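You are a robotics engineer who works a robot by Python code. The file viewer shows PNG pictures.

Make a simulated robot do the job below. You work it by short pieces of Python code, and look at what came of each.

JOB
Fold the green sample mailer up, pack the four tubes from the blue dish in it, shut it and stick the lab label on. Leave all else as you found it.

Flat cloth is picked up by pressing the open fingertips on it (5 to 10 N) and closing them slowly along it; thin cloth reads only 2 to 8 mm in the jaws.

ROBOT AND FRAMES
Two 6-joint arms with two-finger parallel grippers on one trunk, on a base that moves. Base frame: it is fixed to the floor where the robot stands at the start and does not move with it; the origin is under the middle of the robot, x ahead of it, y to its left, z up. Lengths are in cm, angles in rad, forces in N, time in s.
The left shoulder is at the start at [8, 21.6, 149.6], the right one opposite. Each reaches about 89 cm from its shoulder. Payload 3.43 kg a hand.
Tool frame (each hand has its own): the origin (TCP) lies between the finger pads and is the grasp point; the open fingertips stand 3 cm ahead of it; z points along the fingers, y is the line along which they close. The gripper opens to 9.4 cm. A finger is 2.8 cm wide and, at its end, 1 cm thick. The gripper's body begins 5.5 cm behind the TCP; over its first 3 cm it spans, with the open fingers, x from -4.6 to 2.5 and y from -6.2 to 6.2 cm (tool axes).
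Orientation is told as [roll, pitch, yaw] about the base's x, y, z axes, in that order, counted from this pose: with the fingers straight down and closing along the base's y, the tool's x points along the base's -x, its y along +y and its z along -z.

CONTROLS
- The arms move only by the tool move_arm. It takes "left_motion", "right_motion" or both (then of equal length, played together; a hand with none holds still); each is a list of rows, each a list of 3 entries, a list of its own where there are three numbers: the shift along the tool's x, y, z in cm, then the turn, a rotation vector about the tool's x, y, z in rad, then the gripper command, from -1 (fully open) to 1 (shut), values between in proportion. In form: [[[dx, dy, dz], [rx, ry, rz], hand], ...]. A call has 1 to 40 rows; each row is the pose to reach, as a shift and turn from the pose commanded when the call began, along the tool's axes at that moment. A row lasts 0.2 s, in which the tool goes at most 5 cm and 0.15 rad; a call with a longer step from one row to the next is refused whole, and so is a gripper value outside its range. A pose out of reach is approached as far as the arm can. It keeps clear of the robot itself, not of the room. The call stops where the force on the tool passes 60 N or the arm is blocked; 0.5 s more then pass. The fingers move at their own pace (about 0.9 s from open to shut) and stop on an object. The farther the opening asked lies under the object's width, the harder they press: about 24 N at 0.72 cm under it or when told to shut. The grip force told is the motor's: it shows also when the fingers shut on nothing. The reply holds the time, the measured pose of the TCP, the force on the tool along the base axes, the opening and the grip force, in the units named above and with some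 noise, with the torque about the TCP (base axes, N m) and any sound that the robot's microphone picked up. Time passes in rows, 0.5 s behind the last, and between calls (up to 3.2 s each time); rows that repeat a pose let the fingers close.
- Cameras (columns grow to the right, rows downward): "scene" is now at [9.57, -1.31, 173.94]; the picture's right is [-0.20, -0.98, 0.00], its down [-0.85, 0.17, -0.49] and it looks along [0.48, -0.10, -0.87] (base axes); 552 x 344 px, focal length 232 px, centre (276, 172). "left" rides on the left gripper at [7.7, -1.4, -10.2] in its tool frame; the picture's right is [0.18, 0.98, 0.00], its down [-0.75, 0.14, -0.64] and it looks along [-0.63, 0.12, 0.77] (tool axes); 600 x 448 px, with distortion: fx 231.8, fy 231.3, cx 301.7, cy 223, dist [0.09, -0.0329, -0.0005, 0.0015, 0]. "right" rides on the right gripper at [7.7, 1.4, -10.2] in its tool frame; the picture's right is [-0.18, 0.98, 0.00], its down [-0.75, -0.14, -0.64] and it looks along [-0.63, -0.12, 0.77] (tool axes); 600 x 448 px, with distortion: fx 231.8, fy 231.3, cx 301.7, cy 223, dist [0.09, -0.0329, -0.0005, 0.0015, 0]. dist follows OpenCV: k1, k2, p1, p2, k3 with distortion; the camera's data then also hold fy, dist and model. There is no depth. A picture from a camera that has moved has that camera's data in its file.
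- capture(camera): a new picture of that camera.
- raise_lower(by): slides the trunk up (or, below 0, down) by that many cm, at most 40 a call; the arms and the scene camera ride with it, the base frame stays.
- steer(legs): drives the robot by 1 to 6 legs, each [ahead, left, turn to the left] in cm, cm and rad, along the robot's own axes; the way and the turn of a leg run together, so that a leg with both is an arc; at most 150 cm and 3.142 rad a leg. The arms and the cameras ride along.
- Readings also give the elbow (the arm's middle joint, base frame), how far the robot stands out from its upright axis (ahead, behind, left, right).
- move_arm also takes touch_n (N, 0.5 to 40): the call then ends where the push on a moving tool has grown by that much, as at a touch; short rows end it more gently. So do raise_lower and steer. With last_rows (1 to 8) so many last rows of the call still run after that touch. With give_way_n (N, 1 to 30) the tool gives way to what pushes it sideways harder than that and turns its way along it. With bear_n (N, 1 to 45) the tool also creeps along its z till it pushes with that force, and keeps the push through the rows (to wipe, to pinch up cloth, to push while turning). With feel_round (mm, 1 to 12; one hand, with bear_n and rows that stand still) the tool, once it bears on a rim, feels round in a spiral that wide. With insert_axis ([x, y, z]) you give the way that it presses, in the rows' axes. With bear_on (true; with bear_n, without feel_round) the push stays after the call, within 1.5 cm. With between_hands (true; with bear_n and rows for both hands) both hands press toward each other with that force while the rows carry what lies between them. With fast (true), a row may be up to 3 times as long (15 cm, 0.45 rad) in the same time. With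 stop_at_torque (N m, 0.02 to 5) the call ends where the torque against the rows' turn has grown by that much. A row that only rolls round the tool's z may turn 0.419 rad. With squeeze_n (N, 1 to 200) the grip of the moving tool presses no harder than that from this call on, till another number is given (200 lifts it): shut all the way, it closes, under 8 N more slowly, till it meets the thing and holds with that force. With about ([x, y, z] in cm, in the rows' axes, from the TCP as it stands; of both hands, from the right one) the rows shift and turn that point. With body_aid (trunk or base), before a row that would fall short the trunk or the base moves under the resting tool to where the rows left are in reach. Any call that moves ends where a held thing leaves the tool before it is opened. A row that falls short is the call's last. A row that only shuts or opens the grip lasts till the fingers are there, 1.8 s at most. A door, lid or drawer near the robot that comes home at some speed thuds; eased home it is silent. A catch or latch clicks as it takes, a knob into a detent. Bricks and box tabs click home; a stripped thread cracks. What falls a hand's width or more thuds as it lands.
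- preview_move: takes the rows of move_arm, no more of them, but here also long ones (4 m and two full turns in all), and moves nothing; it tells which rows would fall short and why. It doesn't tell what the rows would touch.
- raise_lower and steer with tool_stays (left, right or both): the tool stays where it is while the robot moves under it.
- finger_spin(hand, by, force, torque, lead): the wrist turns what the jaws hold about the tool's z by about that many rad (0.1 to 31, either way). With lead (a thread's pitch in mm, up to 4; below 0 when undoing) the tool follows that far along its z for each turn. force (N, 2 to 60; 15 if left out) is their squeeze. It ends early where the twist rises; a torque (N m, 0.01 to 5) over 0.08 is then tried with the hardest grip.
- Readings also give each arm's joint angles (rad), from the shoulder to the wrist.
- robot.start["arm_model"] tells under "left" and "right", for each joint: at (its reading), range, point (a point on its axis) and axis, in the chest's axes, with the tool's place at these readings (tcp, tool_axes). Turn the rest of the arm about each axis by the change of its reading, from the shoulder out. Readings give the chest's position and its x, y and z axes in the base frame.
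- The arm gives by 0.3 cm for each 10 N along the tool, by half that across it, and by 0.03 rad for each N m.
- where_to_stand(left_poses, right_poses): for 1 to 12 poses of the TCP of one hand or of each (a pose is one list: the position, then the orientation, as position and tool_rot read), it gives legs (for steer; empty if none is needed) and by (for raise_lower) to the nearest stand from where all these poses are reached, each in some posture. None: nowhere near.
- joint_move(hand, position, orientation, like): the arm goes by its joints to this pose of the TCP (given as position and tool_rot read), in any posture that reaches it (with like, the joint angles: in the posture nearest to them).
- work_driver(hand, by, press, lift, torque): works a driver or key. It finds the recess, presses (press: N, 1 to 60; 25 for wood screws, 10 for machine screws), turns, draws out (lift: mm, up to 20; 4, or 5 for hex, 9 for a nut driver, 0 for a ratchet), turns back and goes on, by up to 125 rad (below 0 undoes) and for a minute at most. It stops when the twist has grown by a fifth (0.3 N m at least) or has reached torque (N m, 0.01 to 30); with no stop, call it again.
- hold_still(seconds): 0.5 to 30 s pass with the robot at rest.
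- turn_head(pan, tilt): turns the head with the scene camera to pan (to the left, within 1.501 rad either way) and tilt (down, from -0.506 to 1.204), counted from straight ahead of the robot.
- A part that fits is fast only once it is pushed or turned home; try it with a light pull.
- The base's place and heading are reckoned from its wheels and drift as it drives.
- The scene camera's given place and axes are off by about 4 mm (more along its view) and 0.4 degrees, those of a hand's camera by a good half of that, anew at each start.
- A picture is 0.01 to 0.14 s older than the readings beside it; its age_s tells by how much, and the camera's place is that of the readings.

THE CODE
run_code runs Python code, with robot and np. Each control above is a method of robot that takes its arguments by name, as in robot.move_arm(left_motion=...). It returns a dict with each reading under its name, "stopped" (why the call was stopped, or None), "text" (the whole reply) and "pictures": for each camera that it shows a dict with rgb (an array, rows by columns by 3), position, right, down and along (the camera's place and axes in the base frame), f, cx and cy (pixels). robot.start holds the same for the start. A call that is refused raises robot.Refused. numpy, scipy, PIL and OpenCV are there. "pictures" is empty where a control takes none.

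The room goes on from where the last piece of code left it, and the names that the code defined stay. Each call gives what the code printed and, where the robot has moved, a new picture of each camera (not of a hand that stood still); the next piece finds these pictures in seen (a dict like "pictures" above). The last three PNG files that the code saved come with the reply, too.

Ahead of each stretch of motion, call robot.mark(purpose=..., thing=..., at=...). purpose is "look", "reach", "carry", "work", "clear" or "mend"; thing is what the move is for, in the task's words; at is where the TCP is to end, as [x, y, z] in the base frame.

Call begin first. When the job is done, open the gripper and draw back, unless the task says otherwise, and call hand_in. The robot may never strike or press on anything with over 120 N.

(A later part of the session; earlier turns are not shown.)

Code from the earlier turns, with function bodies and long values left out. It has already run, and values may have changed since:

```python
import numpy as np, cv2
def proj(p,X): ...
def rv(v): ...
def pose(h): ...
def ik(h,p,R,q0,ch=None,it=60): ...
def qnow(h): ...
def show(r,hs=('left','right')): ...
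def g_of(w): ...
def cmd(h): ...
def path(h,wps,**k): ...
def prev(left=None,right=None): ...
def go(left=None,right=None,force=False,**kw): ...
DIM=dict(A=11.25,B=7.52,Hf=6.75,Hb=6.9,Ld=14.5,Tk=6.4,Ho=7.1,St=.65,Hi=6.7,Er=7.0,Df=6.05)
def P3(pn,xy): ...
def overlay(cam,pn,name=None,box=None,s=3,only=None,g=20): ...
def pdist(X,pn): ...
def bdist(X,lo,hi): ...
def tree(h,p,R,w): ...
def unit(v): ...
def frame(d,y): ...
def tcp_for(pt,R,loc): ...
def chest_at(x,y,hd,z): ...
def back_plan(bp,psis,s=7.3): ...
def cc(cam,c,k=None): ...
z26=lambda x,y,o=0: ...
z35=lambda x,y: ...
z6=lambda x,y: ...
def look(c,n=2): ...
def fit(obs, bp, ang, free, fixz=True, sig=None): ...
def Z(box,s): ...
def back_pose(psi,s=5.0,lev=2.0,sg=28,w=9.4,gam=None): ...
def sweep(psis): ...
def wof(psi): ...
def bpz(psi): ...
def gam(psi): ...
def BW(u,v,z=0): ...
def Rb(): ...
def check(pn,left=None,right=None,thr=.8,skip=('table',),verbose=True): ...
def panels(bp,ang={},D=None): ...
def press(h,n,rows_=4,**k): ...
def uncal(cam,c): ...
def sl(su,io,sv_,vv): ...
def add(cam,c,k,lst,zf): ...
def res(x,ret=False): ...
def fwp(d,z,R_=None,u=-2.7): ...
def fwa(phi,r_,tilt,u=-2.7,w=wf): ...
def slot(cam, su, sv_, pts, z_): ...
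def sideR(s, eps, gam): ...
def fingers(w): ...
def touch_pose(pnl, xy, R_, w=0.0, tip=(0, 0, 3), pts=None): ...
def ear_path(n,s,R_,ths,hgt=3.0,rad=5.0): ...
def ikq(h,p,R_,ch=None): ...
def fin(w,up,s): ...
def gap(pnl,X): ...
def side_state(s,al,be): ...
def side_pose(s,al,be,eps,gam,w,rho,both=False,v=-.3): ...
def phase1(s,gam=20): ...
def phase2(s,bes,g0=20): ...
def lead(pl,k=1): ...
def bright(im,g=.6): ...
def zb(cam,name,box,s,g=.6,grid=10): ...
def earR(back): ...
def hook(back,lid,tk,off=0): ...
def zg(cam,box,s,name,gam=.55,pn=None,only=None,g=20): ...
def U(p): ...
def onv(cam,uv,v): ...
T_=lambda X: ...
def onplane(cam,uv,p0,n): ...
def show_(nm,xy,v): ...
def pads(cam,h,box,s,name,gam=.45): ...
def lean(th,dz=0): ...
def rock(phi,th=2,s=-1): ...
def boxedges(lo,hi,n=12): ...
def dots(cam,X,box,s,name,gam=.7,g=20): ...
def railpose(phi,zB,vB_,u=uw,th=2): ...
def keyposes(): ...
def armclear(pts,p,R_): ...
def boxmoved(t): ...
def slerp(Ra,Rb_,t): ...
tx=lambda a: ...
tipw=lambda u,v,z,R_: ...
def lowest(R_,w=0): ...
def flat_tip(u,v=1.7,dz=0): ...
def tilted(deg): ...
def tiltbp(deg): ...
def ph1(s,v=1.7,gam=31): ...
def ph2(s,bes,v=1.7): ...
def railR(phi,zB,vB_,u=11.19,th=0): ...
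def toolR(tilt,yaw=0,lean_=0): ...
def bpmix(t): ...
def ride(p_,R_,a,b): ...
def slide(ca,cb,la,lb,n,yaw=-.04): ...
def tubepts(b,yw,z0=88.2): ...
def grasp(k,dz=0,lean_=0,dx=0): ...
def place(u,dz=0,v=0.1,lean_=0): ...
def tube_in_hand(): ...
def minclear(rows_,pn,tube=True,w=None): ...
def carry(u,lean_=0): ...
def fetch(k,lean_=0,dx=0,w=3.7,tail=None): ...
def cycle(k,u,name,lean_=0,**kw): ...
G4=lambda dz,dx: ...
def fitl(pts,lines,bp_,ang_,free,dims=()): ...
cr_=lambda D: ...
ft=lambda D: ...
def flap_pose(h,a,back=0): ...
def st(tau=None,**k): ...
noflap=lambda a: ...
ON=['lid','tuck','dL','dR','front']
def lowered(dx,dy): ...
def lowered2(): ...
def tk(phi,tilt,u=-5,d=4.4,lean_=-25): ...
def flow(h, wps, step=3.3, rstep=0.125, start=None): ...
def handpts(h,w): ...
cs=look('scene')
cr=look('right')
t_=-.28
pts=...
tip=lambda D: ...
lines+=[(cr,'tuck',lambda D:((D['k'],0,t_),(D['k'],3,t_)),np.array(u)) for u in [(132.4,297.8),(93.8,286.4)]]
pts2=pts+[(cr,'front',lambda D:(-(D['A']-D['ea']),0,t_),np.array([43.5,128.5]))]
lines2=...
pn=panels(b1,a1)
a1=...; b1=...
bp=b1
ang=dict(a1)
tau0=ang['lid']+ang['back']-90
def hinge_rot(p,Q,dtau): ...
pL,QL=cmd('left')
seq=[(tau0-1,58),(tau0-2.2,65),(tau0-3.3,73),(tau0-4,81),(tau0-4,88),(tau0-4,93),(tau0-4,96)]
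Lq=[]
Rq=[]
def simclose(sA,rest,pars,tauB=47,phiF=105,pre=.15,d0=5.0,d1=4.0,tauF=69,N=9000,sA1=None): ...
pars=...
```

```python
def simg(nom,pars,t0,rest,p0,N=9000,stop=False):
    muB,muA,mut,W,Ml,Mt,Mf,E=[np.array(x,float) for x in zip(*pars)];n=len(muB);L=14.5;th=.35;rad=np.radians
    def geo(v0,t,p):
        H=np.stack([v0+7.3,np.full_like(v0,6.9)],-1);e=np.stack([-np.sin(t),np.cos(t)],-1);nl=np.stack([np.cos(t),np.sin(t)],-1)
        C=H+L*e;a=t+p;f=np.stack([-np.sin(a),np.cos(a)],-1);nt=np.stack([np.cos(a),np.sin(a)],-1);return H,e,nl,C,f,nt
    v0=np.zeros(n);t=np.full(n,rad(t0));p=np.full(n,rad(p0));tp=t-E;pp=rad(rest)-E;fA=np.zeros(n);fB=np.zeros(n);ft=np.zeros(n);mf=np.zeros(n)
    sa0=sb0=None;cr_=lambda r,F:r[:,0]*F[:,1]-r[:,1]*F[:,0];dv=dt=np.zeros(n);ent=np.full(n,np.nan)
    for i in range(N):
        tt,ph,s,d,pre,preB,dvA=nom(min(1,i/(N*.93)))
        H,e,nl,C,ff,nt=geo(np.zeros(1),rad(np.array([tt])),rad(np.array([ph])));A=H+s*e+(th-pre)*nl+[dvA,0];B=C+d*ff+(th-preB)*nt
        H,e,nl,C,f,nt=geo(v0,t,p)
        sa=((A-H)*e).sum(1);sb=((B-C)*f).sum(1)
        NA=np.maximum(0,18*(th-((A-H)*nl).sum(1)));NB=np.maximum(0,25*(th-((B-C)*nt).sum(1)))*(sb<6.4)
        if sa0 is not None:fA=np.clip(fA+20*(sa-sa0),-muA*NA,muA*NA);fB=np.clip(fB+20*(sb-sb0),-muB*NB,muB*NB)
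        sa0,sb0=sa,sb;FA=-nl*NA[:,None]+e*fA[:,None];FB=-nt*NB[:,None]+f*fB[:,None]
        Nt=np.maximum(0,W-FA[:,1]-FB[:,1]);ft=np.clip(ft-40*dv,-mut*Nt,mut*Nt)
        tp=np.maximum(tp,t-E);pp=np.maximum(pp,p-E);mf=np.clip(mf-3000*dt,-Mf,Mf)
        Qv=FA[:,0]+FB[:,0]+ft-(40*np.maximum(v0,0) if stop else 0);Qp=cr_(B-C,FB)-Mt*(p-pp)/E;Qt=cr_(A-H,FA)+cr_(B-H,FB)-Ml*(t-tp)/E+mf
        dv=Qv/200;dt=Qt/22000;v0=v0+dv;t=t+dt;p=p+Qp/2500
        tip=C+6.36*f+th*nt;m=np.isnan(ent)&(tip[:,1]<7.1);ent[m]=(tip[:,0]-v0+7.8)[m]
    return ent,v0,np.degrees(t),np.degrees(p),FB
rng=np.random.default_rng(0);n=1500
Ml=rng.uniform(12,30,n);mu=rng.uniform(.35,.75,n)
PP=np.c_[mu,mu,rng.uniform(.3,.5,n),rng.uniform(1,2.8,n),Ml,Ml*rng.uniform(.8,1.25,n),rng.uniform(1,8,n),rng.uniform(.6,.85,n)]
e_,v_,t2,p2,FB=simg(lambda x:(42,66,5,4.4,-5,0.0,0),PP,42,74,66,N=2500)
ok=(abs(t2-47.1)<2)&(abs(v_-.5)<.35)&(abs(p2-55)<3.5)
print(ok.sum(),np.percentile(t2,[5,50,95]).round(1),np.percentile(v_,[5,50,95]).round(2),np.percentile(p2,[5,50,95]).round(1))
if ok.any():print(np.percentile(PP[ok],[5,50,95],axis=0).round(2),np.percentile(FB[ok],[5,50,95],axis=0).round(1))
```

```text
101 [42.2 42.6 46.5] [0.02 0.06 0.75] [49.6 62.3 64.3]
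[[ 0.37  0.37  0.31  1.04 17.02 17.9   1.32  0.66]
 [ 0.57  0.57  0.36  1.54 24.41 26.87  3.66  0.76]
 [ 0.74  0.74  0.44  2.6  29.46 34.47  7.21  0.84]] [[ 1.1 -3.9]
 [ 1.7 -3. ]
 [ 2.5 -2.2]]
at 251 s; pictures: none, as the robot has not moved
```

```python
PS=np.r_[PP[ok],PP[:150]]
def strat(s0,s1,s2,d0,d1,d2,tauB,pre0,pre1,ph0=62,phF=104,tauF=69):
    def nom(x):
        if x<.06:return(47,ph0,s0,d0,-.3+(pre0+.3)*x/.06,.15,0)
        if x<.5:f=(x-.06)/.44;return(47+(tauB-47)*f,ph0+(phF-ph0)*f,s0+(s1-s0)*f,d0+(d1-d0)*f,pre0,.15,0)
        f=(x-.5)/.5;return(tauB+(tauF-tauB)*f,phF,s1+(s2-s1)*f,d1+(d2-d1)*f,pre0+(pre1-pre0)*f,.15,0)
    return nom
import time;t00=time.time()
for maxph in(74,86):
  for a in[(3,3,3,5,5,4,47,.15,.15),(2.5,4,6.5,5,4.5,4,47,.15,.15),(2.5,4,6.5,5.3,4.3,4,47,.3,.2),(2,3,6,5.3,4.3,4,47,.4,.2),(1.5,3,6,5.3,4.3,4,50,.4,.2),(3,5,7.5,5.3,4.3,4,47,.3,.2),(2.5,4,6.5,5,3.6,3.6,47,.3,.2)]:
    e_,v_,t2,p2,FB=simg(strat(*a),PS,47,maxph,62,N=5000);good=e_>.15
    print(maxph,a,'ok %.2f %.2f'%(good[:101].mean(),good[101:].mean()),'margin',np.nanpercentile(e_,[5,50]).round(1),'slide',np.percentile(v_,[5,50,95]).round(1),'tau',np.percentile(t2,[5,50,95]).round(0))
print(time.time()-t00)
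```

```text
74 (3, 3, 3, 5, 5, 4, 47, 0.15, 0.15) ok 0.24 0.75 margin [-5.1  0.2] slide [0.  0.2 2.1] tau [65. 65. 82.]
74 (2.5, 4, 6.5, 5, 4.5, 4, 47, 0.15, 0.15) ok 0.55 0.79 margin [-5.1  0.5] slide [-0.9 -0.   2.3] tau [65. 66. 82.]
74 (2.5, 4, 6.5, 5.3, 4.3, 4, 47, 0.3, 0.2) ok 0.47 0.67 margin [-5.2  0.4] slide [-1.1 -0.   2. ] tau [63. 67. 84.]
74 (2, 3, 6, 5.3, 4.3, 4, 47, 0.4, 0.2) ok 0.40 0.61 margin [-5.4  0.3] slide [-1.   0.   1.3] tau [63. 69. 86.]
74 (1.5, 3, 6, 5.3, 4.3, 4, 50, 0.4, 0.2) ok 0.53 0.63 margin [-5.4  0.9] slide [-1.1 -0.4  1.4] tau [63. 65. 85.]
74 (3, 5, 7.5, 5.3, 4.3, 4, 47, 0.3, 0.2) ok 0.37 0.67 margin [-5.1  0.3] slide [-1.2  0.   2.4] tau [64. 68. 82.]
74 (2.5, 4, 6.5, 5, 3.6, 3.6, 47, 0.3, 0.2) ok 0.40 0.59 margin [-5.3  0.2] slide [-1.1  0.   1.6] tau [63. 68. 84.]
86 (3, 3, 3, 5, 5, 4, 47, 0.15, 0.15) ok 0.99 0.99 margin [0.2 0.4] slide [0.  0.  0.1] tau [65. 65. 65.]
86 (2.5, 4, 6.5, 5, 4.5, 4, 47, 0.15, 0.15) ok 1.00 0.99 margin [0.3 0.7] slide [-0.9 -0.3  0. ] tau [65. 65. 67.]
86 (2.5, 4, 6.5, 5.3, 4.3, 4, 47, 0.3, 0.2) ok 0.98 0.95 margin [0.3 1.2] slide [-1.2 -0.7  0. ] tau [63. 65. 67.]
86 (2, 3, 6, 5.3, 4.3, 4, 47, 0.4, 0.2) ok 0.94 0.92 margin [0.3 1.1] slide [-1.1 -0.5  0. ] tau [63. 65. 68.]
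86 (1.5, 3, 6, 5.3, 4.3, 4, 50, 0.4, 0.2) ok 0.92 0.89 margin [0.6 1.3] slide [-1.2 -0.8 -0.2] tau [63. 64. 66.]
86 (3, 5, 7.5, 5.3, 4.3, 4, 47, 0.3, 0.2) ok 0.96 0.97 margin [0.2 1.3] slide [-1.4 -0.7  0. ] tau [63. 65. 68.]
86 (2.5, 4, 6.5, 5, 3.6, 3.6, 47, 0.3, 0.2) ok 0.67 0.75 margin [0.2 0.9] slide [-1.3 -0.6  0. ] tau [63. 64. 68.]
22.764387607574463
at 251 s; pictures: none, as the robot has not moved
```

```python
def tkB(tau,ph,tilt,u=-3.6,d=4.5,lean_=-25):
    QB=toolR(tilt,-.06,lean_);return touch_pose(panels(bp,st(tau,tuck=ph))['tuck'],(u,d),QB),QB
Rq=[(*tkB(tau0,ph,26+(ph-54)*.2),1.0) for ph in(61,68,75,81,86,89)]
for p,Q,g in Rq:print(p.round(1))
check({},None,Rq)
robot.mark(purpose='work',thing='tuck flap of the green sample mailer',at=Rq[-1][0].round(1).tolist())
r=go(right=Rq,touch_n=9);show(r,('left',))
pn=panels(bp,st(tau0,tuck=87))
cs=look('scene');cl=look('left');cr=look('right')
zg(cl,(0,0,600,448),2,'l.png',pn=pn,only=ON+['oL','oR']);zg(cr,(0,0,420,320),3,'r.png',pn=pn,only=ON+['sR'])
```

```text
[ 44.1  -1.6 106.6]
[ 44.1  -1.5 105.9]
[ 44.1  -1.3 105.4]
[ 44.1  -1.2 105. ]
[ 44.1  -1.1 104.7]
[ 44.1  -1.  104.5]
1 right [ 44.1  -1.5 105.9] ['f+/otherhand 1.9', 'f-/otherhand 2.1']
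2 right [ 44.1  -1.3 105.4] ['f+/otherhand 1.7', 'f-/otherhand 2.0']
3 right [ 44.1  -1.2 105. ] ['f+/otherhand 1.7', 'f-/otherhand 2.0']
4 right [ 44.1  -1.1 104.7] ['f+/otherhand 1.7', 'f-/otherhand 2.1']
5 right [ 44.1  -1.  104.5] ['f+/otherhand 1.7', 'f-/otherhand 2.1']
n 6 {'right': array([-0.68,  0.38,  1.67, -0.1 , -1.34,  0.84])}
t 253.1 stopped stopped in row 6 (right hand): the force on the tool changed by as much as was asked; the commanded pose now lies on the row's line, as far along as the tool got base [57.88, -57.09, 1.559] chest [57.64, -57.16, 141.16]
right [43.99, -0.99, 105.13] [0.519, -0.525, 1.238] F [-0.4, -1.9, 5.0] T [0.06, -0.01, 0.02] w 0.01 g 18.3 q [-0.677, 0.384, 0.0, 1.682, -0.098, -1.351, 0.84]
>> right joints allow a turn about the tool's z of: [2.094, -3.84]
>> stopped in row 6 (right hand): the force on the tool changed by as much as was asked; the commanded pose now lies on the row's line, as far along as the tool got
t 253.1 stopped stopped in row 6 (right hand): the force on the tool changed by as much as was asked; the commanded pose now lies on the row's line, as far along as the tool got base [57.88, -57.09, 1.559] chest [57.64, -57.16, 141.16]
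left [36.86, 2.63, 97.71] [-0.17, -1.352, 1.722] F [-0.3, 1.3, 0.0] T [-0.06, -0.01, -0.03] w 0.63 g 24.1 q [0.012, -0.11, 0.0, 1.721, 0.072, -0.257, -0.035]
>> right joints allow a turn about the tool's z of: [2.094, -3.84]
>> stopped in row 6 (right hand): the force on the tool changed by as much as was asked; the commanded pose now lies on the row's line, as far along as the tool got
at 253 s; pictures: scene, right, l.png, r.png
```

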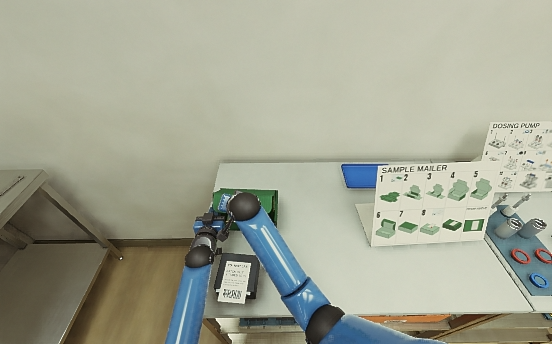

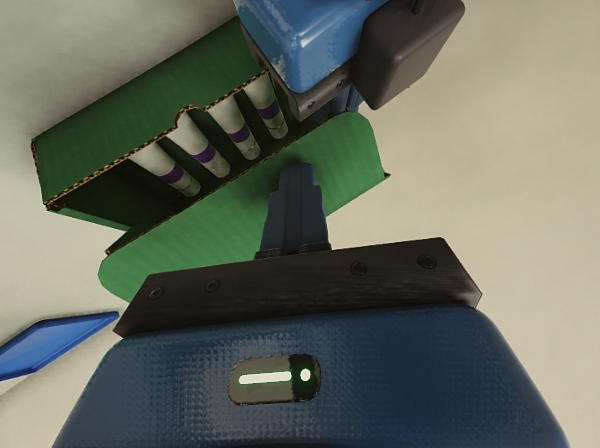

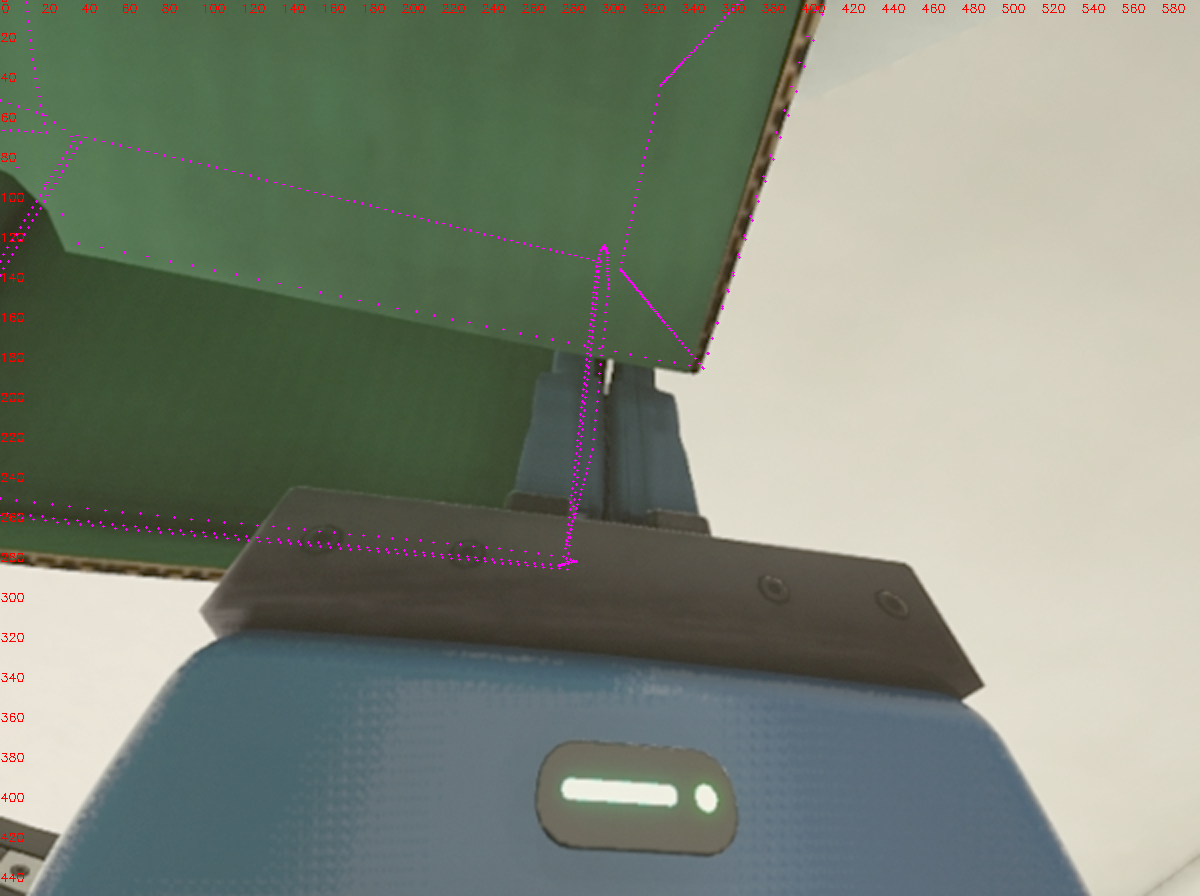

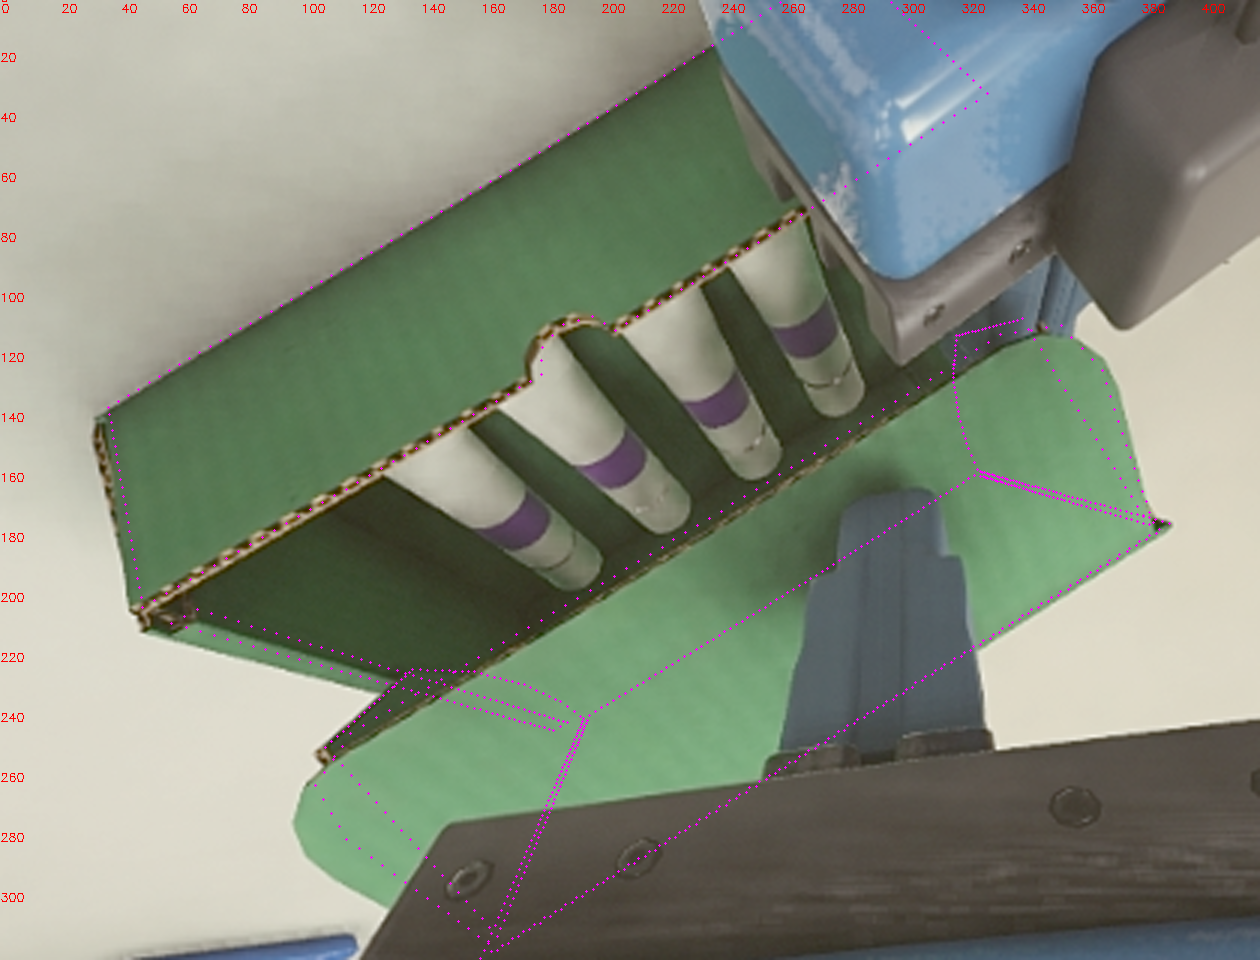

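```python
def pw(K):
    K=np.array(K,float)
    return lambda x:tuple(np.interp(x,K[:,0],K[:,j]) for j in range(1,8))
# x, tau, phi, sA, d, preA, preB, dvA
def S(s0,pre,d0,d1,d2,s1=3,s2=6.5,phm=92,phF=104,tB=47):
    return pw([(0,47,58,s0,d0,-.3,.15,0),(.05,47,58,s0,d0,pre,.15,0),(.4,tB,phm,s0,d1,pre,.15,0),(.55,tB+3,phF,s1,d1,.15,.15,0),(1,69,phF,s2,d2,.15,.15,0)])
for a in[(1.2,.05,4.5,4.5,4),(1.2,.15,4.5,4.5,4),(1.2,.3,4.5,4.5,4),(.6,.1,4.5,4.5,4),(2,.05,4.5,4.5,4),(1.2,.05,5.3,5.0,4),(1.2,.05,5.3,4.5,4),(2,.05,5.3,5.0,4)]:
    e_,v_,t2,p2,FB=simg(S(*a),PS,47,78,58,N=5000);good=e_>.15
    print(a,'ok %.2f %.2f'%(good[:101].mean(),good[101:].mean()),'margin',np.nanpercentile(e_,[5,50]).round(1),'slide',np.percentile(v_,[5,50,95]).round(1),'tau',np.percentile(t2,[5,50,95]).round(0))
e_,v_,t2,p2,FB=simg(strat(2.5,4,6.5,5,4.5,4,47,.15,.15,ph0=58),PS,47,78,58,N=5000);good=e_>.15;print('old',good[:101].mean(),good[101:].mean())
```

```text
(1.2, 0.05, 4.5, 4.5, 4) ok 0.49 0.83 margin [-0.1  0.3] slide [-0.1  0.1  0.2] tau [67. 67. 68.]
(1.2, 0.15, 4.5, 4.5, 4) ok 0.76 0.89 margin [-0.2  0.3] slide [-0.1  0.   0.4] tau [67. 67. 69.]
(1.2, 0.3, 4.5, 4.5, 4) ok 0.70 0.82 margin [-4.9  0.3] slide [-0.1  0.   1.3] tau [67. 67. 84.]
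(0.6, 0.1, 4.5, 4.5, 4) ok 0.71 0.89 margin [0.  0.3] slide [-0.1  0.   0.1] tau [67. 67. 68.]
(2, 0.05, 4.5, 4.5, 4) ok 0.38 0.78 margin [-0.2  0.2] slide [-0.1  0.1  0.3] tau [67. 67. 68.]
(1.2, 0.05, 5.3, 5.0, 4) ok 0.98 0.94 margin [0.3 1.3] slide [-1.2 -0.8  0.1] tau [63. 63. 67.]
(1.2, 0.05, 5.3, 4.5, 4) ok 0.97 0.93 margin [0.3 1.3] slide [-1.2 -0.8  0.1] tau [63. 64. 67.]
(2, 0.05, 5.3, 5.0, 4) ok 0.95 0.91 margin [0.3 1.3] slide [-1.2 -0.8  0.1] tau [63. 63. 67.]
old 0.8811881188118812 0.9266666666666666
at 253 s; pictures: none, as the robot has not moved
```

```python
def lidA(tau,s,Q,u=-5.5,pre=.1):
    # shut fingertips touch the lid's outer face; the contact corner lies at (u,s)
    Rp,t,_=panels(bp,st(tau))['lid'];X=fingers(0)@Q.T;q=X@Rp;m=q[:,2]>q[:,2].max()-.02;c=X[m].mean(0)
    return t+Rp@np.array([u,s,-(.24+.17-pre)])-c
print(np.round([fingers(0).min(0),fingers(0).max(0)],2))
stages=[(47,58,1.3,4.8,28),(47,92,1.3,4.8,36),(50,104,3,4.6,40),(60,104,5,4.3,43),(69,104,6.5,4,45)]
res_=[]
for tilt in(5,12,20):
 for yaw in(0,-.4,-.8,-1.2):
  for ln in(10,20,30):
   Q=toolR(tilt,-.06,ln);Q=Q@rv([0,0,-yaw]);m=9;mo=9
   for tau,ph,s,d,tb in stages:
    p=lidA(tau,s,Q);pB,QB=tkB(tau,ph,tb,d=d);pn_=panels(bp,st(tau,tuck=ph));H=handpts('left',0);T_=tree('right',pB,QB,0)
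    for k in('body','cam'):
        X=H[k]@Q.T+p;m=min(m,min(pdist(X,pn_[n]).min() for n in('lid','tuck','dL')));mo=min(mo,T_.query(X)[0].min())
   q_,e,pts_=ik('left',lidA(47,1.3,Q),Q,qnow('left'))
   res_.append((tilt,yaw,ln,round(m,1),round(mo,1),round(e,1),q_.round(2),(Q[:,0]).round(1)))
for x in res_:
    if x[3]>1.2 and x[4]>2.5:print(x)
```

```text
[[-1.4 -1.5 -5.5]
 [ 1.4  1.5  3. ]]
(5, 0, 10, np.float64(3.0), np.float64(4.5), np.float64(0.0), array([-0.03,  0.91,  0.71,  0.18, -1.53, -0.01]), array([-0. , -1. , -0.1]))
(5, 0, 20, np.float64(2.7), np.float64(5.8), np.float64(0.0), array([ 0.04,  0.92,  0.64,  0.35, -1.51, -0.08]), array([-0. , -1. , -0.1]))
(5, 0, 30, np.float64(2.1), np.float64(6.8), np.float64(0.0), array([ 0.1 ,  0.98,  0.48,  0.53, -1.46, -0.18]), array([-0. , -1. , -0.1]))
(5, -0.4, 10, np.float64(2.8), np.float64(6.7), np.float64(0.0), array([-0.01,  0.93,  0.66,  0.18, -1.51, -0.44]), array([-0.4, -0.9, -0.1]))
(5, -0.4, 20, np.float64(2.3), np.float64(6.6), np.float64(0.0), array([ 0.06,  0.96,  0.56,  0.36, -1.47, -0.51]), array([-0.4, -0.9, -0.2]))
(5, -0.4, 30, np.float64(1.7), np.float64(7.6), np.float64(0.0), array([ 0.09,  0.93,  0.59,  0.53, -1.51, -0.54]), array([-0.4, -0.9, -0.3]))
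(5, -0.8, 10, np.float64(3.2), np.float64(7.5), np.float64(0.0), array([-0.02,  0.93,  0.67,  0.18, -1.51, -0.82]), array([-0.7, -0.7, -0.2]))
(5, -0.8, 20, np.float64(3.4), np.float64(7.8), np.float64(0.0), array([ 0.05,  0.95,  0.59,  0.36, -1.48, -0.9 ]), array([-0.7, -0.7, -0.3]))
(5, -0.8, 30, np.float64(3.3), np.float64(8.2), np.float64(0.0), array([ 0.1 ,  1.04,  0.34,  0.54, -1.4 , -1.02]), array([-0.6, -0.7, -0.4]))
(5, -1.2, 10, np.float64(3.0), np.float64(7.3), np.float64(0.0), array([-0.03,  0.91,  0.7 ,  0.18, -1.53, -1.21]), array([-0.9, -0.3, -0.2]))
(5, -1.2, 20, np.float64(2.8), np.float64(7.7), np.float64(0.0), array([ 0.04,  0.93,  0.64,  0.35, -1.51, -1.28]), array([-0.9, -0.3, -0.3]))
(5, -1.2, 30, np.float64(2.4), np.float64(8.3), np.float64(0.0), array([ 0.1 ,  0.98,  0.47,  0.53, -1.46, -1.38]), array([-0.8, -0.3, -0.5]))
(12, 0, 10, np.float64(1.6), np.float64(3.0), np.float64(0.0), array([-0.03,  0.77,  0.96,  0.17, -1.52,  0.01]), array([-0. , -1. , -0.2]))
(12, 0, 20, np.float64(1.3), np.float64(4.0), np.float64(0.0), array([ 0.04,  0.78,  0.92,  0.36, -1.51, -0.03]), array([ 0. , -1. , -0.2]))
(12, -0.8, 10, np.float64(1.7), np.float64(6.4), np.float64(0.0), array([-0.02,  0.78,  0.93,  0.18, -1.51, -0.8 ]), array([-0.7, -0.6, -0.3]))
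(12, -0.8, 20, np.float64(2.3), np.float64(6.7), np.float64(0.0), array([ 0.05,  0.79,  0.88,  0.36, -1.49, -0.85]), array([-0.7, -0.6, -0.4]))
(12, -0.8, 30, np.float64(2.3), np.float64(7.1), np.float64(0.0), array([ 0.11,  0.82,  0.78,  0.54, -1.47, -0.92]), array([-0.6, -0.6, -0.5]))
(12, -1.2, 10, np.float64(1.9), np.float64(6.2), np.float64(0.0), array([-0.03,  0.77,  0.96,  0.17, -1.52, -1.19]), array([-0.9, -0.3, -0.2]))
(12, -1.2, 20, np.float64(1.7), np.float64(6.7), np.float64(0.0), array([ 0.04,  0.78,  0.92,  0.36, -1.51, -1.24]), array([-0.9, -0.3, -0.4]))
(12, -1.2, 30, np.float64(1.4), np.float64(7.2), np.float64(0.0), array([ 0.1 ,  0.8 ,  0.83,  0.54, -1.48, -1.3 ]), array([-0.8, -0.3, -0.5]))
at 253 s; pictures: none, as the robot has not moved
```

```python
pLm,QLm=pose('left');H=handpts('left',.63)
X=H['cam']@QLm.T+pLm;print(X.min(0),X.max(0))
zg(cs,(180,200,270,310),9,'s.png',gam=.6,g=10)
dots(cs,X[::3],(180,200,270,310),9,'s2.png')
ang=st(tau0,tuck=77)
Rp,t,_=panels(bp,ang)['dL']
for b in(0,1,2,3,4):
    F=fingers(3.0)@QLm.T+pLm-b*QLm[:,2];q=(F-t)@Rp;print(b,'min w',q[:,1].min().round(1),'at s',q[q[:,1].argmin(),0].round(1))
```

```text
[ 36.645 -11.818  89.851] [40.192 -8.146 97.137]
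0 min w 4.0 at s 9.3
1 min w 4.5 at s 10.1
2 min w 5.0 at s 11.0
3 min w 5.5 at s 11.8
4 min w 6.0 at s 12.7
at 253 s; pictures: s.png, s2.png
```

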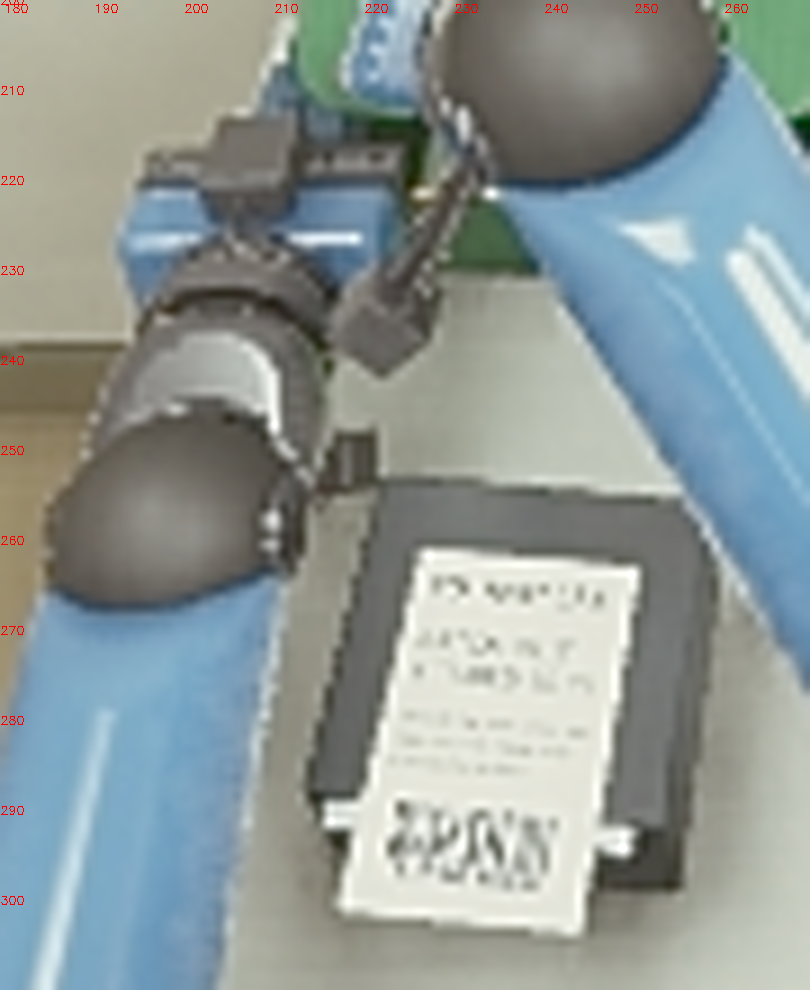

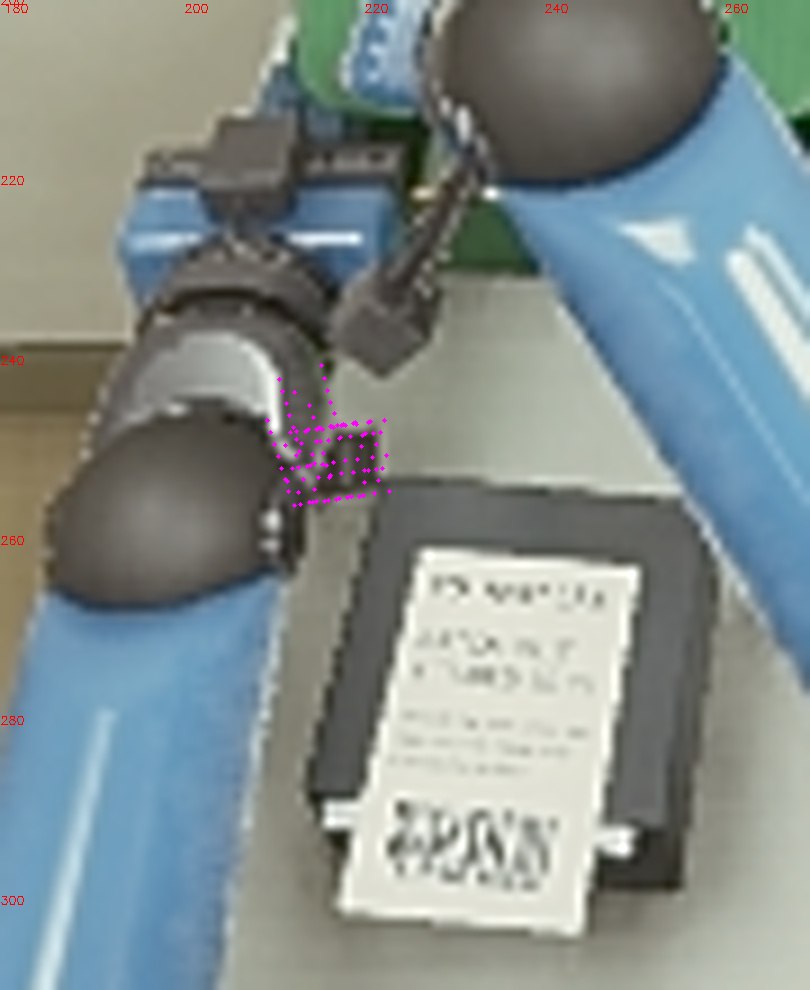

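```python
QA=toolR(9,-.06,15);pA=lidA(tau0,1.4,QA);nl=-panels(bp,ang)['lid'][0][:,2]
pL,QL=cmd('left');tip0=pL+3*QL[:,2];print(U(tip0),U(pA+3*QA[:,2]),nl)
gO=g_of(2.5);T3=(0,0,3);eu,ev=Rb()[:,0],Rb()[:,1]
Qa=rv([0,0,-np.radians(7)])@QL;Qb=rv([0,0,-np.radians(13)])@QL;Qc=rv([0,0,-np.radians(18)])@QL
Lp=[(pL,QL,1.0),(pL,QL,gO),(pL,QL,gO),(tcp_for(tip0-.25*eu,Qa,T3),Qa,gO),(tcp_for(tip0-.4*eu-1.0*QL[:,2],Qb,T3),Qb,gO),(tcp_for(tip0-.6*eu-3*QL[:,2],Qc,T3),Qc,gO),(tcp_for(tip0-.9*eu-4.9*QL[:,2],Qc,T3),Qc,gO)]
Qs=[slerp(Qc,QA,f) for f in(.12,.4,.72,.93)]
wps=[(tcp_for(BW(*x),Q,T3),Q,g) for x,Q,g in zip([(-15,-6.8,10.8),(-17.5,-1.5,12.3),(-16,5.5,13),(-10.5,8.8,12.2)],Qs,(gO,1,1,1))]+[(pA+nl*1.3,QA,1.0)]
Lp+=flow('left',wps,start=Lp[-1])
pB,QB=tkB(tau0,60,28,d=4.7)
Rp=path('right',[(pB,QB,1.0,2)])
for p,Q,g in Lp:print(U(p+3*Q[:,2]).round(1),round(g,2),end=' | ')
print()
check([panels(bp,st(tau0,tuck=ph,dL=(93 if i<2 else 86))) for i,ph in enumerate([68]+[58]*len(Lp))],Lp,None,thr=.8)
T_=tree('right',pB,QB,0)
print([round(float(min(T_.query(X@Q.T+p)[0].min() for X in handpts('left',(1-g)*4.7).values())),1) for p,Q,g in Lp])
prev(Lp,Rp)
```

```text
[-10.061  -2.194   8.848] [-4.592  8.098  8.39 ] [0.041 0.679 0.733]
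[-10.1  -2.2   8.8] 1.0 | [-10.1  -2.2   8.8] 0.47 | [-10.1  -2.2   8.8] 0.47 | [-10.3  -2.2   8.8] 0.47 | [-10.4  -3.2   9.1] 0.47 | [-10.6  -5.1   9.5] 0.47 | [-10.8  -7.    9.9] 0.47 | [-14.1  -7.   10.5] 0.47 | [-15.7  -6.3  11.1] 0.57 | [-16.8  -4.5  11.7] 0.75 | [-17.4  -2.2  12.2] 0.94 | [-17.5  -0.1  12.5] 1.0 | [-17.2   2.1  12.8] 1.0 | [-16.5   4.3  13. ] 1.0 | [-15.5   6.1  12.9] 1.0 | [-13.    8.1  12.6] 1.0 | [-10.1   8.8  12.1] 1.0 | [-7.4  8.9 11.1] 1.0 | [-4.6  9.   9.3] 1.0 | 
0 left [36.9  2.6 97.7] ['f+/dL 0.0', 'f+/oL 0.7', 'f+/sL 0.7', 'f+/iL 0.6', 'f-/dL 0.0', 'body/otherhand 2.2', 'cam/disp 0.4']
1 left [36.9  2.6 97.7] ['f+/oL 0.6', 'f+/sL 0.7', 'f+/iL 0.6', 'body/tuck 0.4', 'body/otherhand 2.2', 'cam/disp 0.4']
2 left [36.9  2.6 97.7] ['f+/dL 0.6', 'f+/oL 0.6', 'f+/sL 0.7', 'f+/iL 0.6', 'body/tuck 0.4', 'body/otherhand 2.2', 'cam/disp 0.4']
3 left [36.3  2.7 97.7] ['f+/oL 0.6', 'f+/sL 0.7', 'f+/iL 0.8']
n 19 {'left': array([ 0.  ,  0.86,  0.81,  0.27, -1.52, -0.02])}
[2.6, 2.6, 2.6, 3.2, 4.3, 5.8, 5.7, 8.0, 9.4, 10.1, 10.3, 10.3, 10.5, 10.8, 11.3, 9.9, 8.2, 6.9, 5.5]
19 rows: every row is in reach
at 253 s; pictures: scene
```

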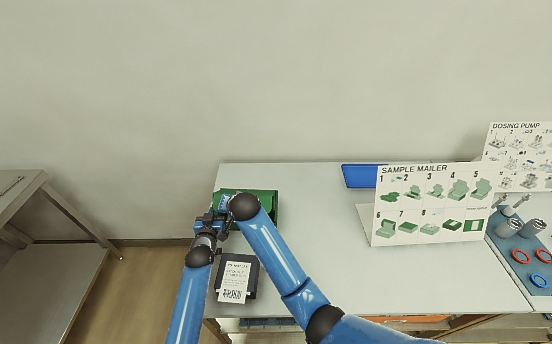

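```python
robot.mark(purpose='reach',thing='lid of the green sample mailer',at=Lp[-1][0].round(1).tolist())
r=go(Lp,Rp)
pn=panels(bp,st(tau0,tuck=58,dL=85))
cs=look('scene');cl=look('left');cr=look('right')
zg(cl,(0,0,600,320),2,'l.png',pn=pn,only=ON+['back','sL']);zg(cr,(0,0,420,320),3,'r.png',pn=pn,only=ON+['sR','sL'])
```

```text
t 257.4 stopped None base [57.89, -57.09, 1.559] chest [57.92, -57.09, 141.02]
left [42.19, 16.01, 100.46] [-0.267, -0.15, 1.553] F [0.6, -0.8, -0.6] T [-0.01, -0.02, 0.0] w 0.0 g 19.5 q [0.007, 0.867, 0.0, 0.808, 0.269, -1.527, -0.021]
right [44.06, -1.82, 106.55] [0.485, -0.438, 1.295] F [0.1, -0.6, 0.1] T [-0.05, 0.07, 0.0] w 0.01 g 18.4 q [-0.658, 0.421, 0.0, 1.705, -0.017, -1.485, 0.808]
>> left joints allow a turn about the tool's z of: [2.967, -2.967]
>> right joints allow a turn about the tool's z of: [0.349, -3.665]
at 257 s; pictures: scene, right, left, l.png, r.png
```

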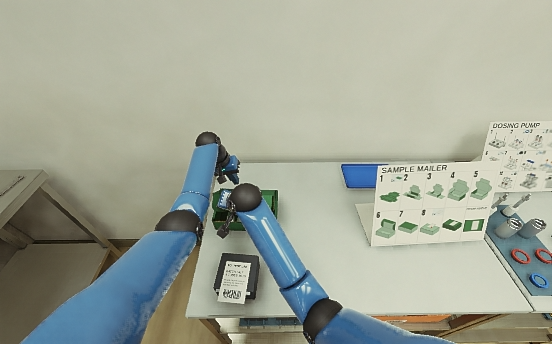

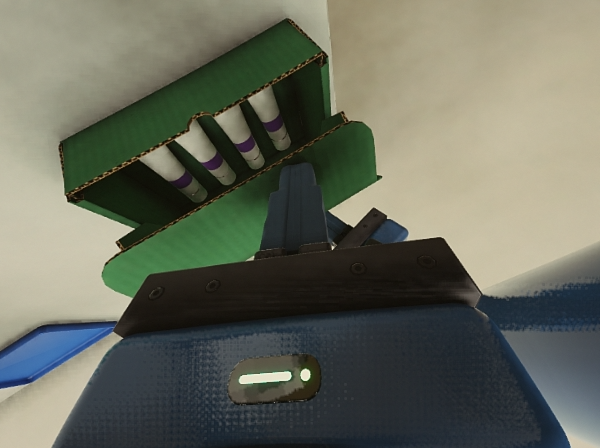

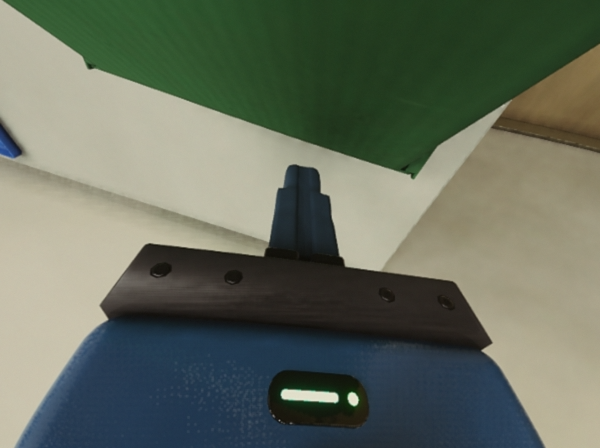

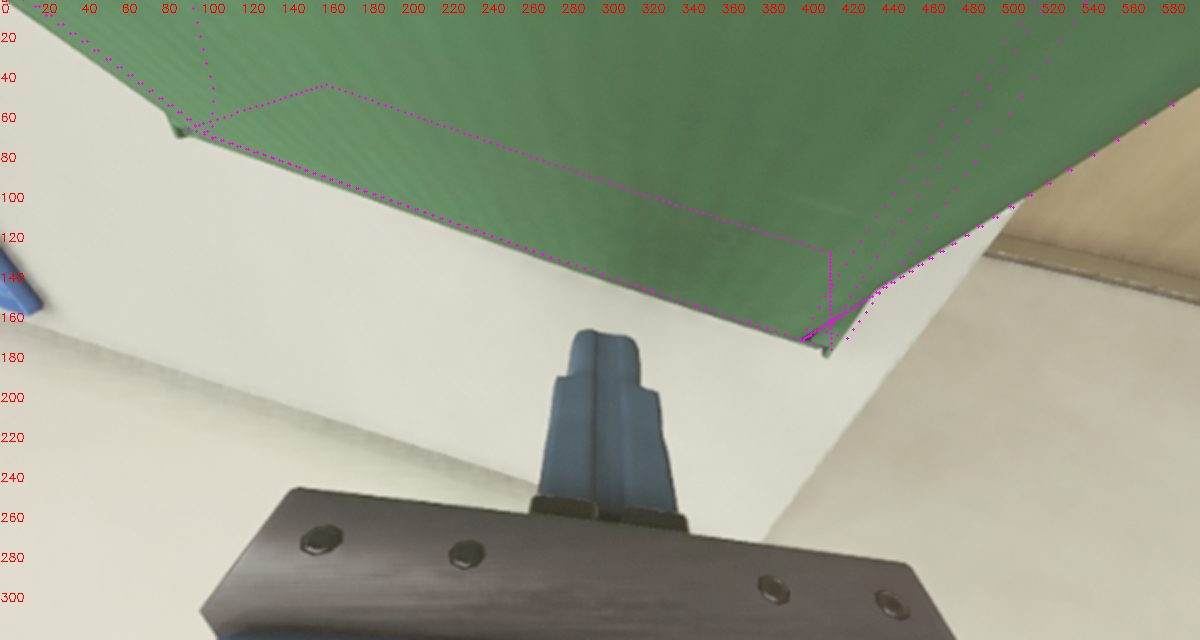

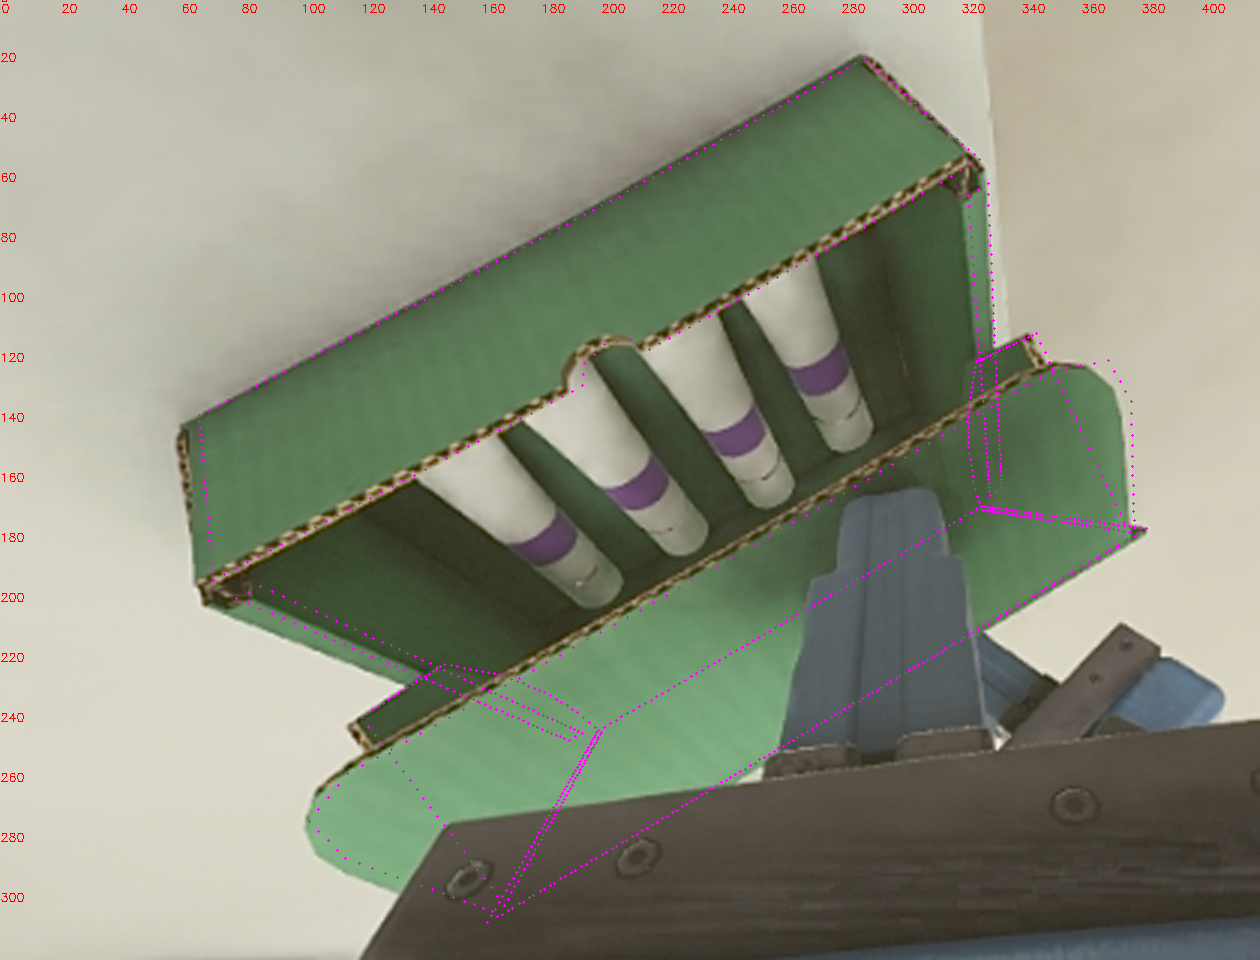

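```python
ang=st(tau0,tuck=58,dL=85)
A_=lambda D:D['A']-D['ea']
pts=[(cr,'front',lambda D:(-A_(D),D['Hf'],t_),np.array([62.3,193.8])),(cr,'front',lambda D:(A_(D),D['Hf'],t_),np.array([318.5,51.5])),
     (cr,'front',lambda D:(-A_(D),0,t_),np.array([60.5,141.])),(cr,'front',lambda D:(A_(D),0,t_),np.array([286.5,17.8])),
     (cr,'lid',lambda D:(-D['l'],D['Ld'],t_/2),np.array([381.,176.3])),(cr,'dR',lambda D:(-11.7,D['Df'],0),np.array([119.5,239.3])),
     (cl,'back',lambda D:(-A_(D),D['Hb'],t_),np.array([413.,178.])),(cl,'back',lambda D:(A_(D),D['Hb'],t_),np.array([89.,68.5]))]
lines=[(cr,'tuck',tip,np.array(u)) for u in [(130,246.),(233,186.),(330,130.)]]+[(cr,'tuck',((-5,0,t_),(5,0,t_)),np.array((330,207.5)))]
lines+=[(cl,'lid',((-5,0,t_),(5,0,t_)),np.array(u)) for u in[(200,106.5),(350,157.5)]]
lines+=[(cl,'lid',lambda D:((-D['l']-.25,2,t_/2),(-D['l']-.25,9,t_/2)),np.array(u)) for u in[(500,104.),(590,48.)]]
b1,a1,D1=fitl(pts,lines,bp,ang,['x','y','yaw','lid','tuck','front','back','dR'])
pLm,QLm=pose('left');tipc=np.array([[x,y,3] for x in(-1.4,1.4) for y in(-1,1)])@QLm.T+pLm
print(proj(cl,tipc).round(1))
q=panels(b1,a1);print(U(P3(q['lid'],(0,0))),U(P3(panels(bp,ang)['lid'],(0,0))),U(P3(q['front'],(0,6.9))))
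```

```text
fit [47.435  7.258 88.22  -0.054  0.     0.   ] {'lid': 47.9, 'tuck': 59.6, 'front': 85.0, 'back': 89.7, 'dR': 88.1} {} res [ 0.6  0.2  3.1 -1.3  0.5 -1.6 -3.1  0.3 -2.7  1.4 -0.5 -1.1 -3.6 -2.6
  3.4  0.  -0.6  0.7 -0.1  0.6 -0.2 -0.4 -1.   0.6]
[[283.8 198.2]
 [312.7 202.7]
 [290.2 159.7]
 [322.6 165.4]]
[0.277 7.528 6.741] [-0.    7.53  6.74] [ 0.377 -7.78   6.764]
at 257 s; pictures: none, as the robot has not moved
```

```python
bp=b1;ang=dict(a1);tau0=ang['lid']+ang['back']-90;print(tau0)
def tkC(tau,ph,tilt,ln,u,d,off=.0):
    # centre of the right fingertip over (u,d) of the tuck, just touching
    QB=toolR(tilt,-.055,ln);pnl=panels(bp,st(tau,tuck=ph))['tuck'];return touch_pose(pnl,(u,d),QB)+pnl[0][:,2]*off,QB
QA=toolR(9,-.055,15)
K1=[(tau0,66,32,-24,4.5),(tau0,73,36,-23,4.4),(tau0,80,42,-22,4.3),(tau0,86,47,-21,4.3),(tau0,91,50,-20,4.4),(tau0,95,52,-19,4.5)]
B1=[(*tkC(t,p,ti,ln,-3.9,d,.1),1.0) for t,p,ti,ln,d in K1];A1=(lidA(tau0,1.4,QA,pre=.2),QA,1.0)
K2=[(49,99,51,-18,4.8,2.3),(51,102,50,-17,5.1,3.0),(53.5,104,48,-16,5.3,3.7),(56,104,46,-15,5.4,4.3),(58.5,104,44,-14,5.4,4.9),(61,104,42,-13,5.3,5.4),(62.5,104,41,-13,5.2,5.8)]
B2=[(*tkC(t,p,ti,ln,-3.9,d,.15),1.0) for t,p,ti,ln,d,s in K2];A2=[(lidA(t,s,QA,pre=.3),QA,1.0) for t,p,ti,ln,d,s in K2]
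PN=[panels(bp,st(k[0],tuck=k[1])) for k in K1+K2]
for k,pn_,b,a in zip(K1+K2,PN,B1+B2,[A1]*6+A2):
    F=fingers(0)@b[1].T+b[0];print(k[:2],'tip',U(P3(pn_['tuck'],(0,6.36,-.28))).round(1)[1:],'Btip',U(b[0]+3*b[1][:,2]).round(1),'B/front %.1f'%pdist(F,pn_['front']).min(),'Atip',U(a[0]+3*a[1][:,2]).round(1))
check([{n:v for n,v in pn_.items() if n not in('lid','tuck','back')} for pn_ in PN],[A1]*6+A2,B1+B2)
for pn_,a in zip(PN,[A1]*6+A2):
    H=handpts('left',0);print({k:round(float(min(pdist(H[k]@a[1].T+a[0],pn_[n]).min() for n in('lid','tuck'))),1) for k in('body','cam')},end=' ')
print(cmd('right')[0],B1[0][0]);prev([A1]*6+A2,B1+B2)
```

```text
47.568132872590326
(np.float64(47.568132872590326), 66) tip [-9.1 14.2] Btip [-3.9 -7.6 15.3] B/front 7.5 Atip [-4.6  7.9  8.3]
(np.float64(47.568132872590326), 73) tip [-8.8 13.5] Btip [-3.9 -7.2 14.7] B/front 6.9 Atip [-4.6  7.9  8.3]
(np.float64(47.568132872590326), 80) tip [-8.4 12.9] Btip [-3.9 -6.9 14.3] B/front 6.3 Atip [-4.6  7.9  8.3]
(np.float64(47.568132872590326), 86) tip [-7.9 12.3] Btip [-3.9 -6.6 13.9] B/front 5.8 Atip [-4.6  7.9  8.3]
(np.float64(47.568132872590326), 91) tip [-7.6 12. ] Btip [-3.9 -6.3 13.5] B/front 5.4 Atip [-4.6  7.9  8.3]
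(np.float64(47.568132872590326), 95) tip [-7.2 11.7] Btip [-3.9 -6.2 13.2] B/front 5.1 Atip [-4.6  7.9  8.3]
(49, 99) tip [-7. 11.] Btip [-3.9 -6.3 12.4] B/front 4.4 Atip [-4.6  7.1  8.8]
(51, 102) tip [-6.8 10.4] Btip [-3.9 -6.5 11.6] B/front 3.6 Atip [-4.6  6.5  9.2]
(53.5, 104) tip [-6.8  9.6] Btip [-3.9 -6.7 10.8] B/front 2.7 Atip [-4.6  5.9  9.5]
(56, 104) tip [-6.9  9. ] Btip [-3.9 -7.  10.1] B/front 2.1 Atip [-4.6  5.3  9.7]
(58.5, 104) tip [-7.   8.4] Btip [-3.9 -7.2  9.5] B/front 1.6 Atip [-4.6  4.7  9.9]
(61, 104) tip [-7.   7.8] Btip [-3.9 -7.4  8.9] B/front 1.1 Atip [-4.6  4.1  9.9]
(62.5, 104) tip [-7.   7.4] Btip [-3.9 -7.4  8.7] B/front 1.0 Atip [-4.6  3.7 10. ]
n 13 {'left': array([ 0.01,  0.66,  1.21,  0.27, -1.72,  0.03]), 'right': array([-0.79,  0.36,  1.51, -0.4 , -1.24,  0.92])}
{'body': 3.8, 'cam': 2.1} {'body': 3.8, 'cam': 2.1} {'body': 3.8, 'cam': 2.1} {'body': 3.8, 'cam': 2.1} {'body': 3.8, 'cam': 2.1} {'body': 3.8, 'cam': 2.1} {'body': 3.9, 'cam': 2.8} {'body': 4.1, 'cam': 3.6} {'body': 4.4, 'cam': 4.4} {'body': 4.6, 'cam': 5.2} {'body': 4.9, 'cam': 5.9} {'body': 5.1, 'cam': 6.5} {'body': 5.3, 'cam': 7.0} [ 44.06  -1.82 106.55] [ 44.078  -1.735 105.852]
13 rows: every row is in reach
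at 257 s; pictures: scene
```

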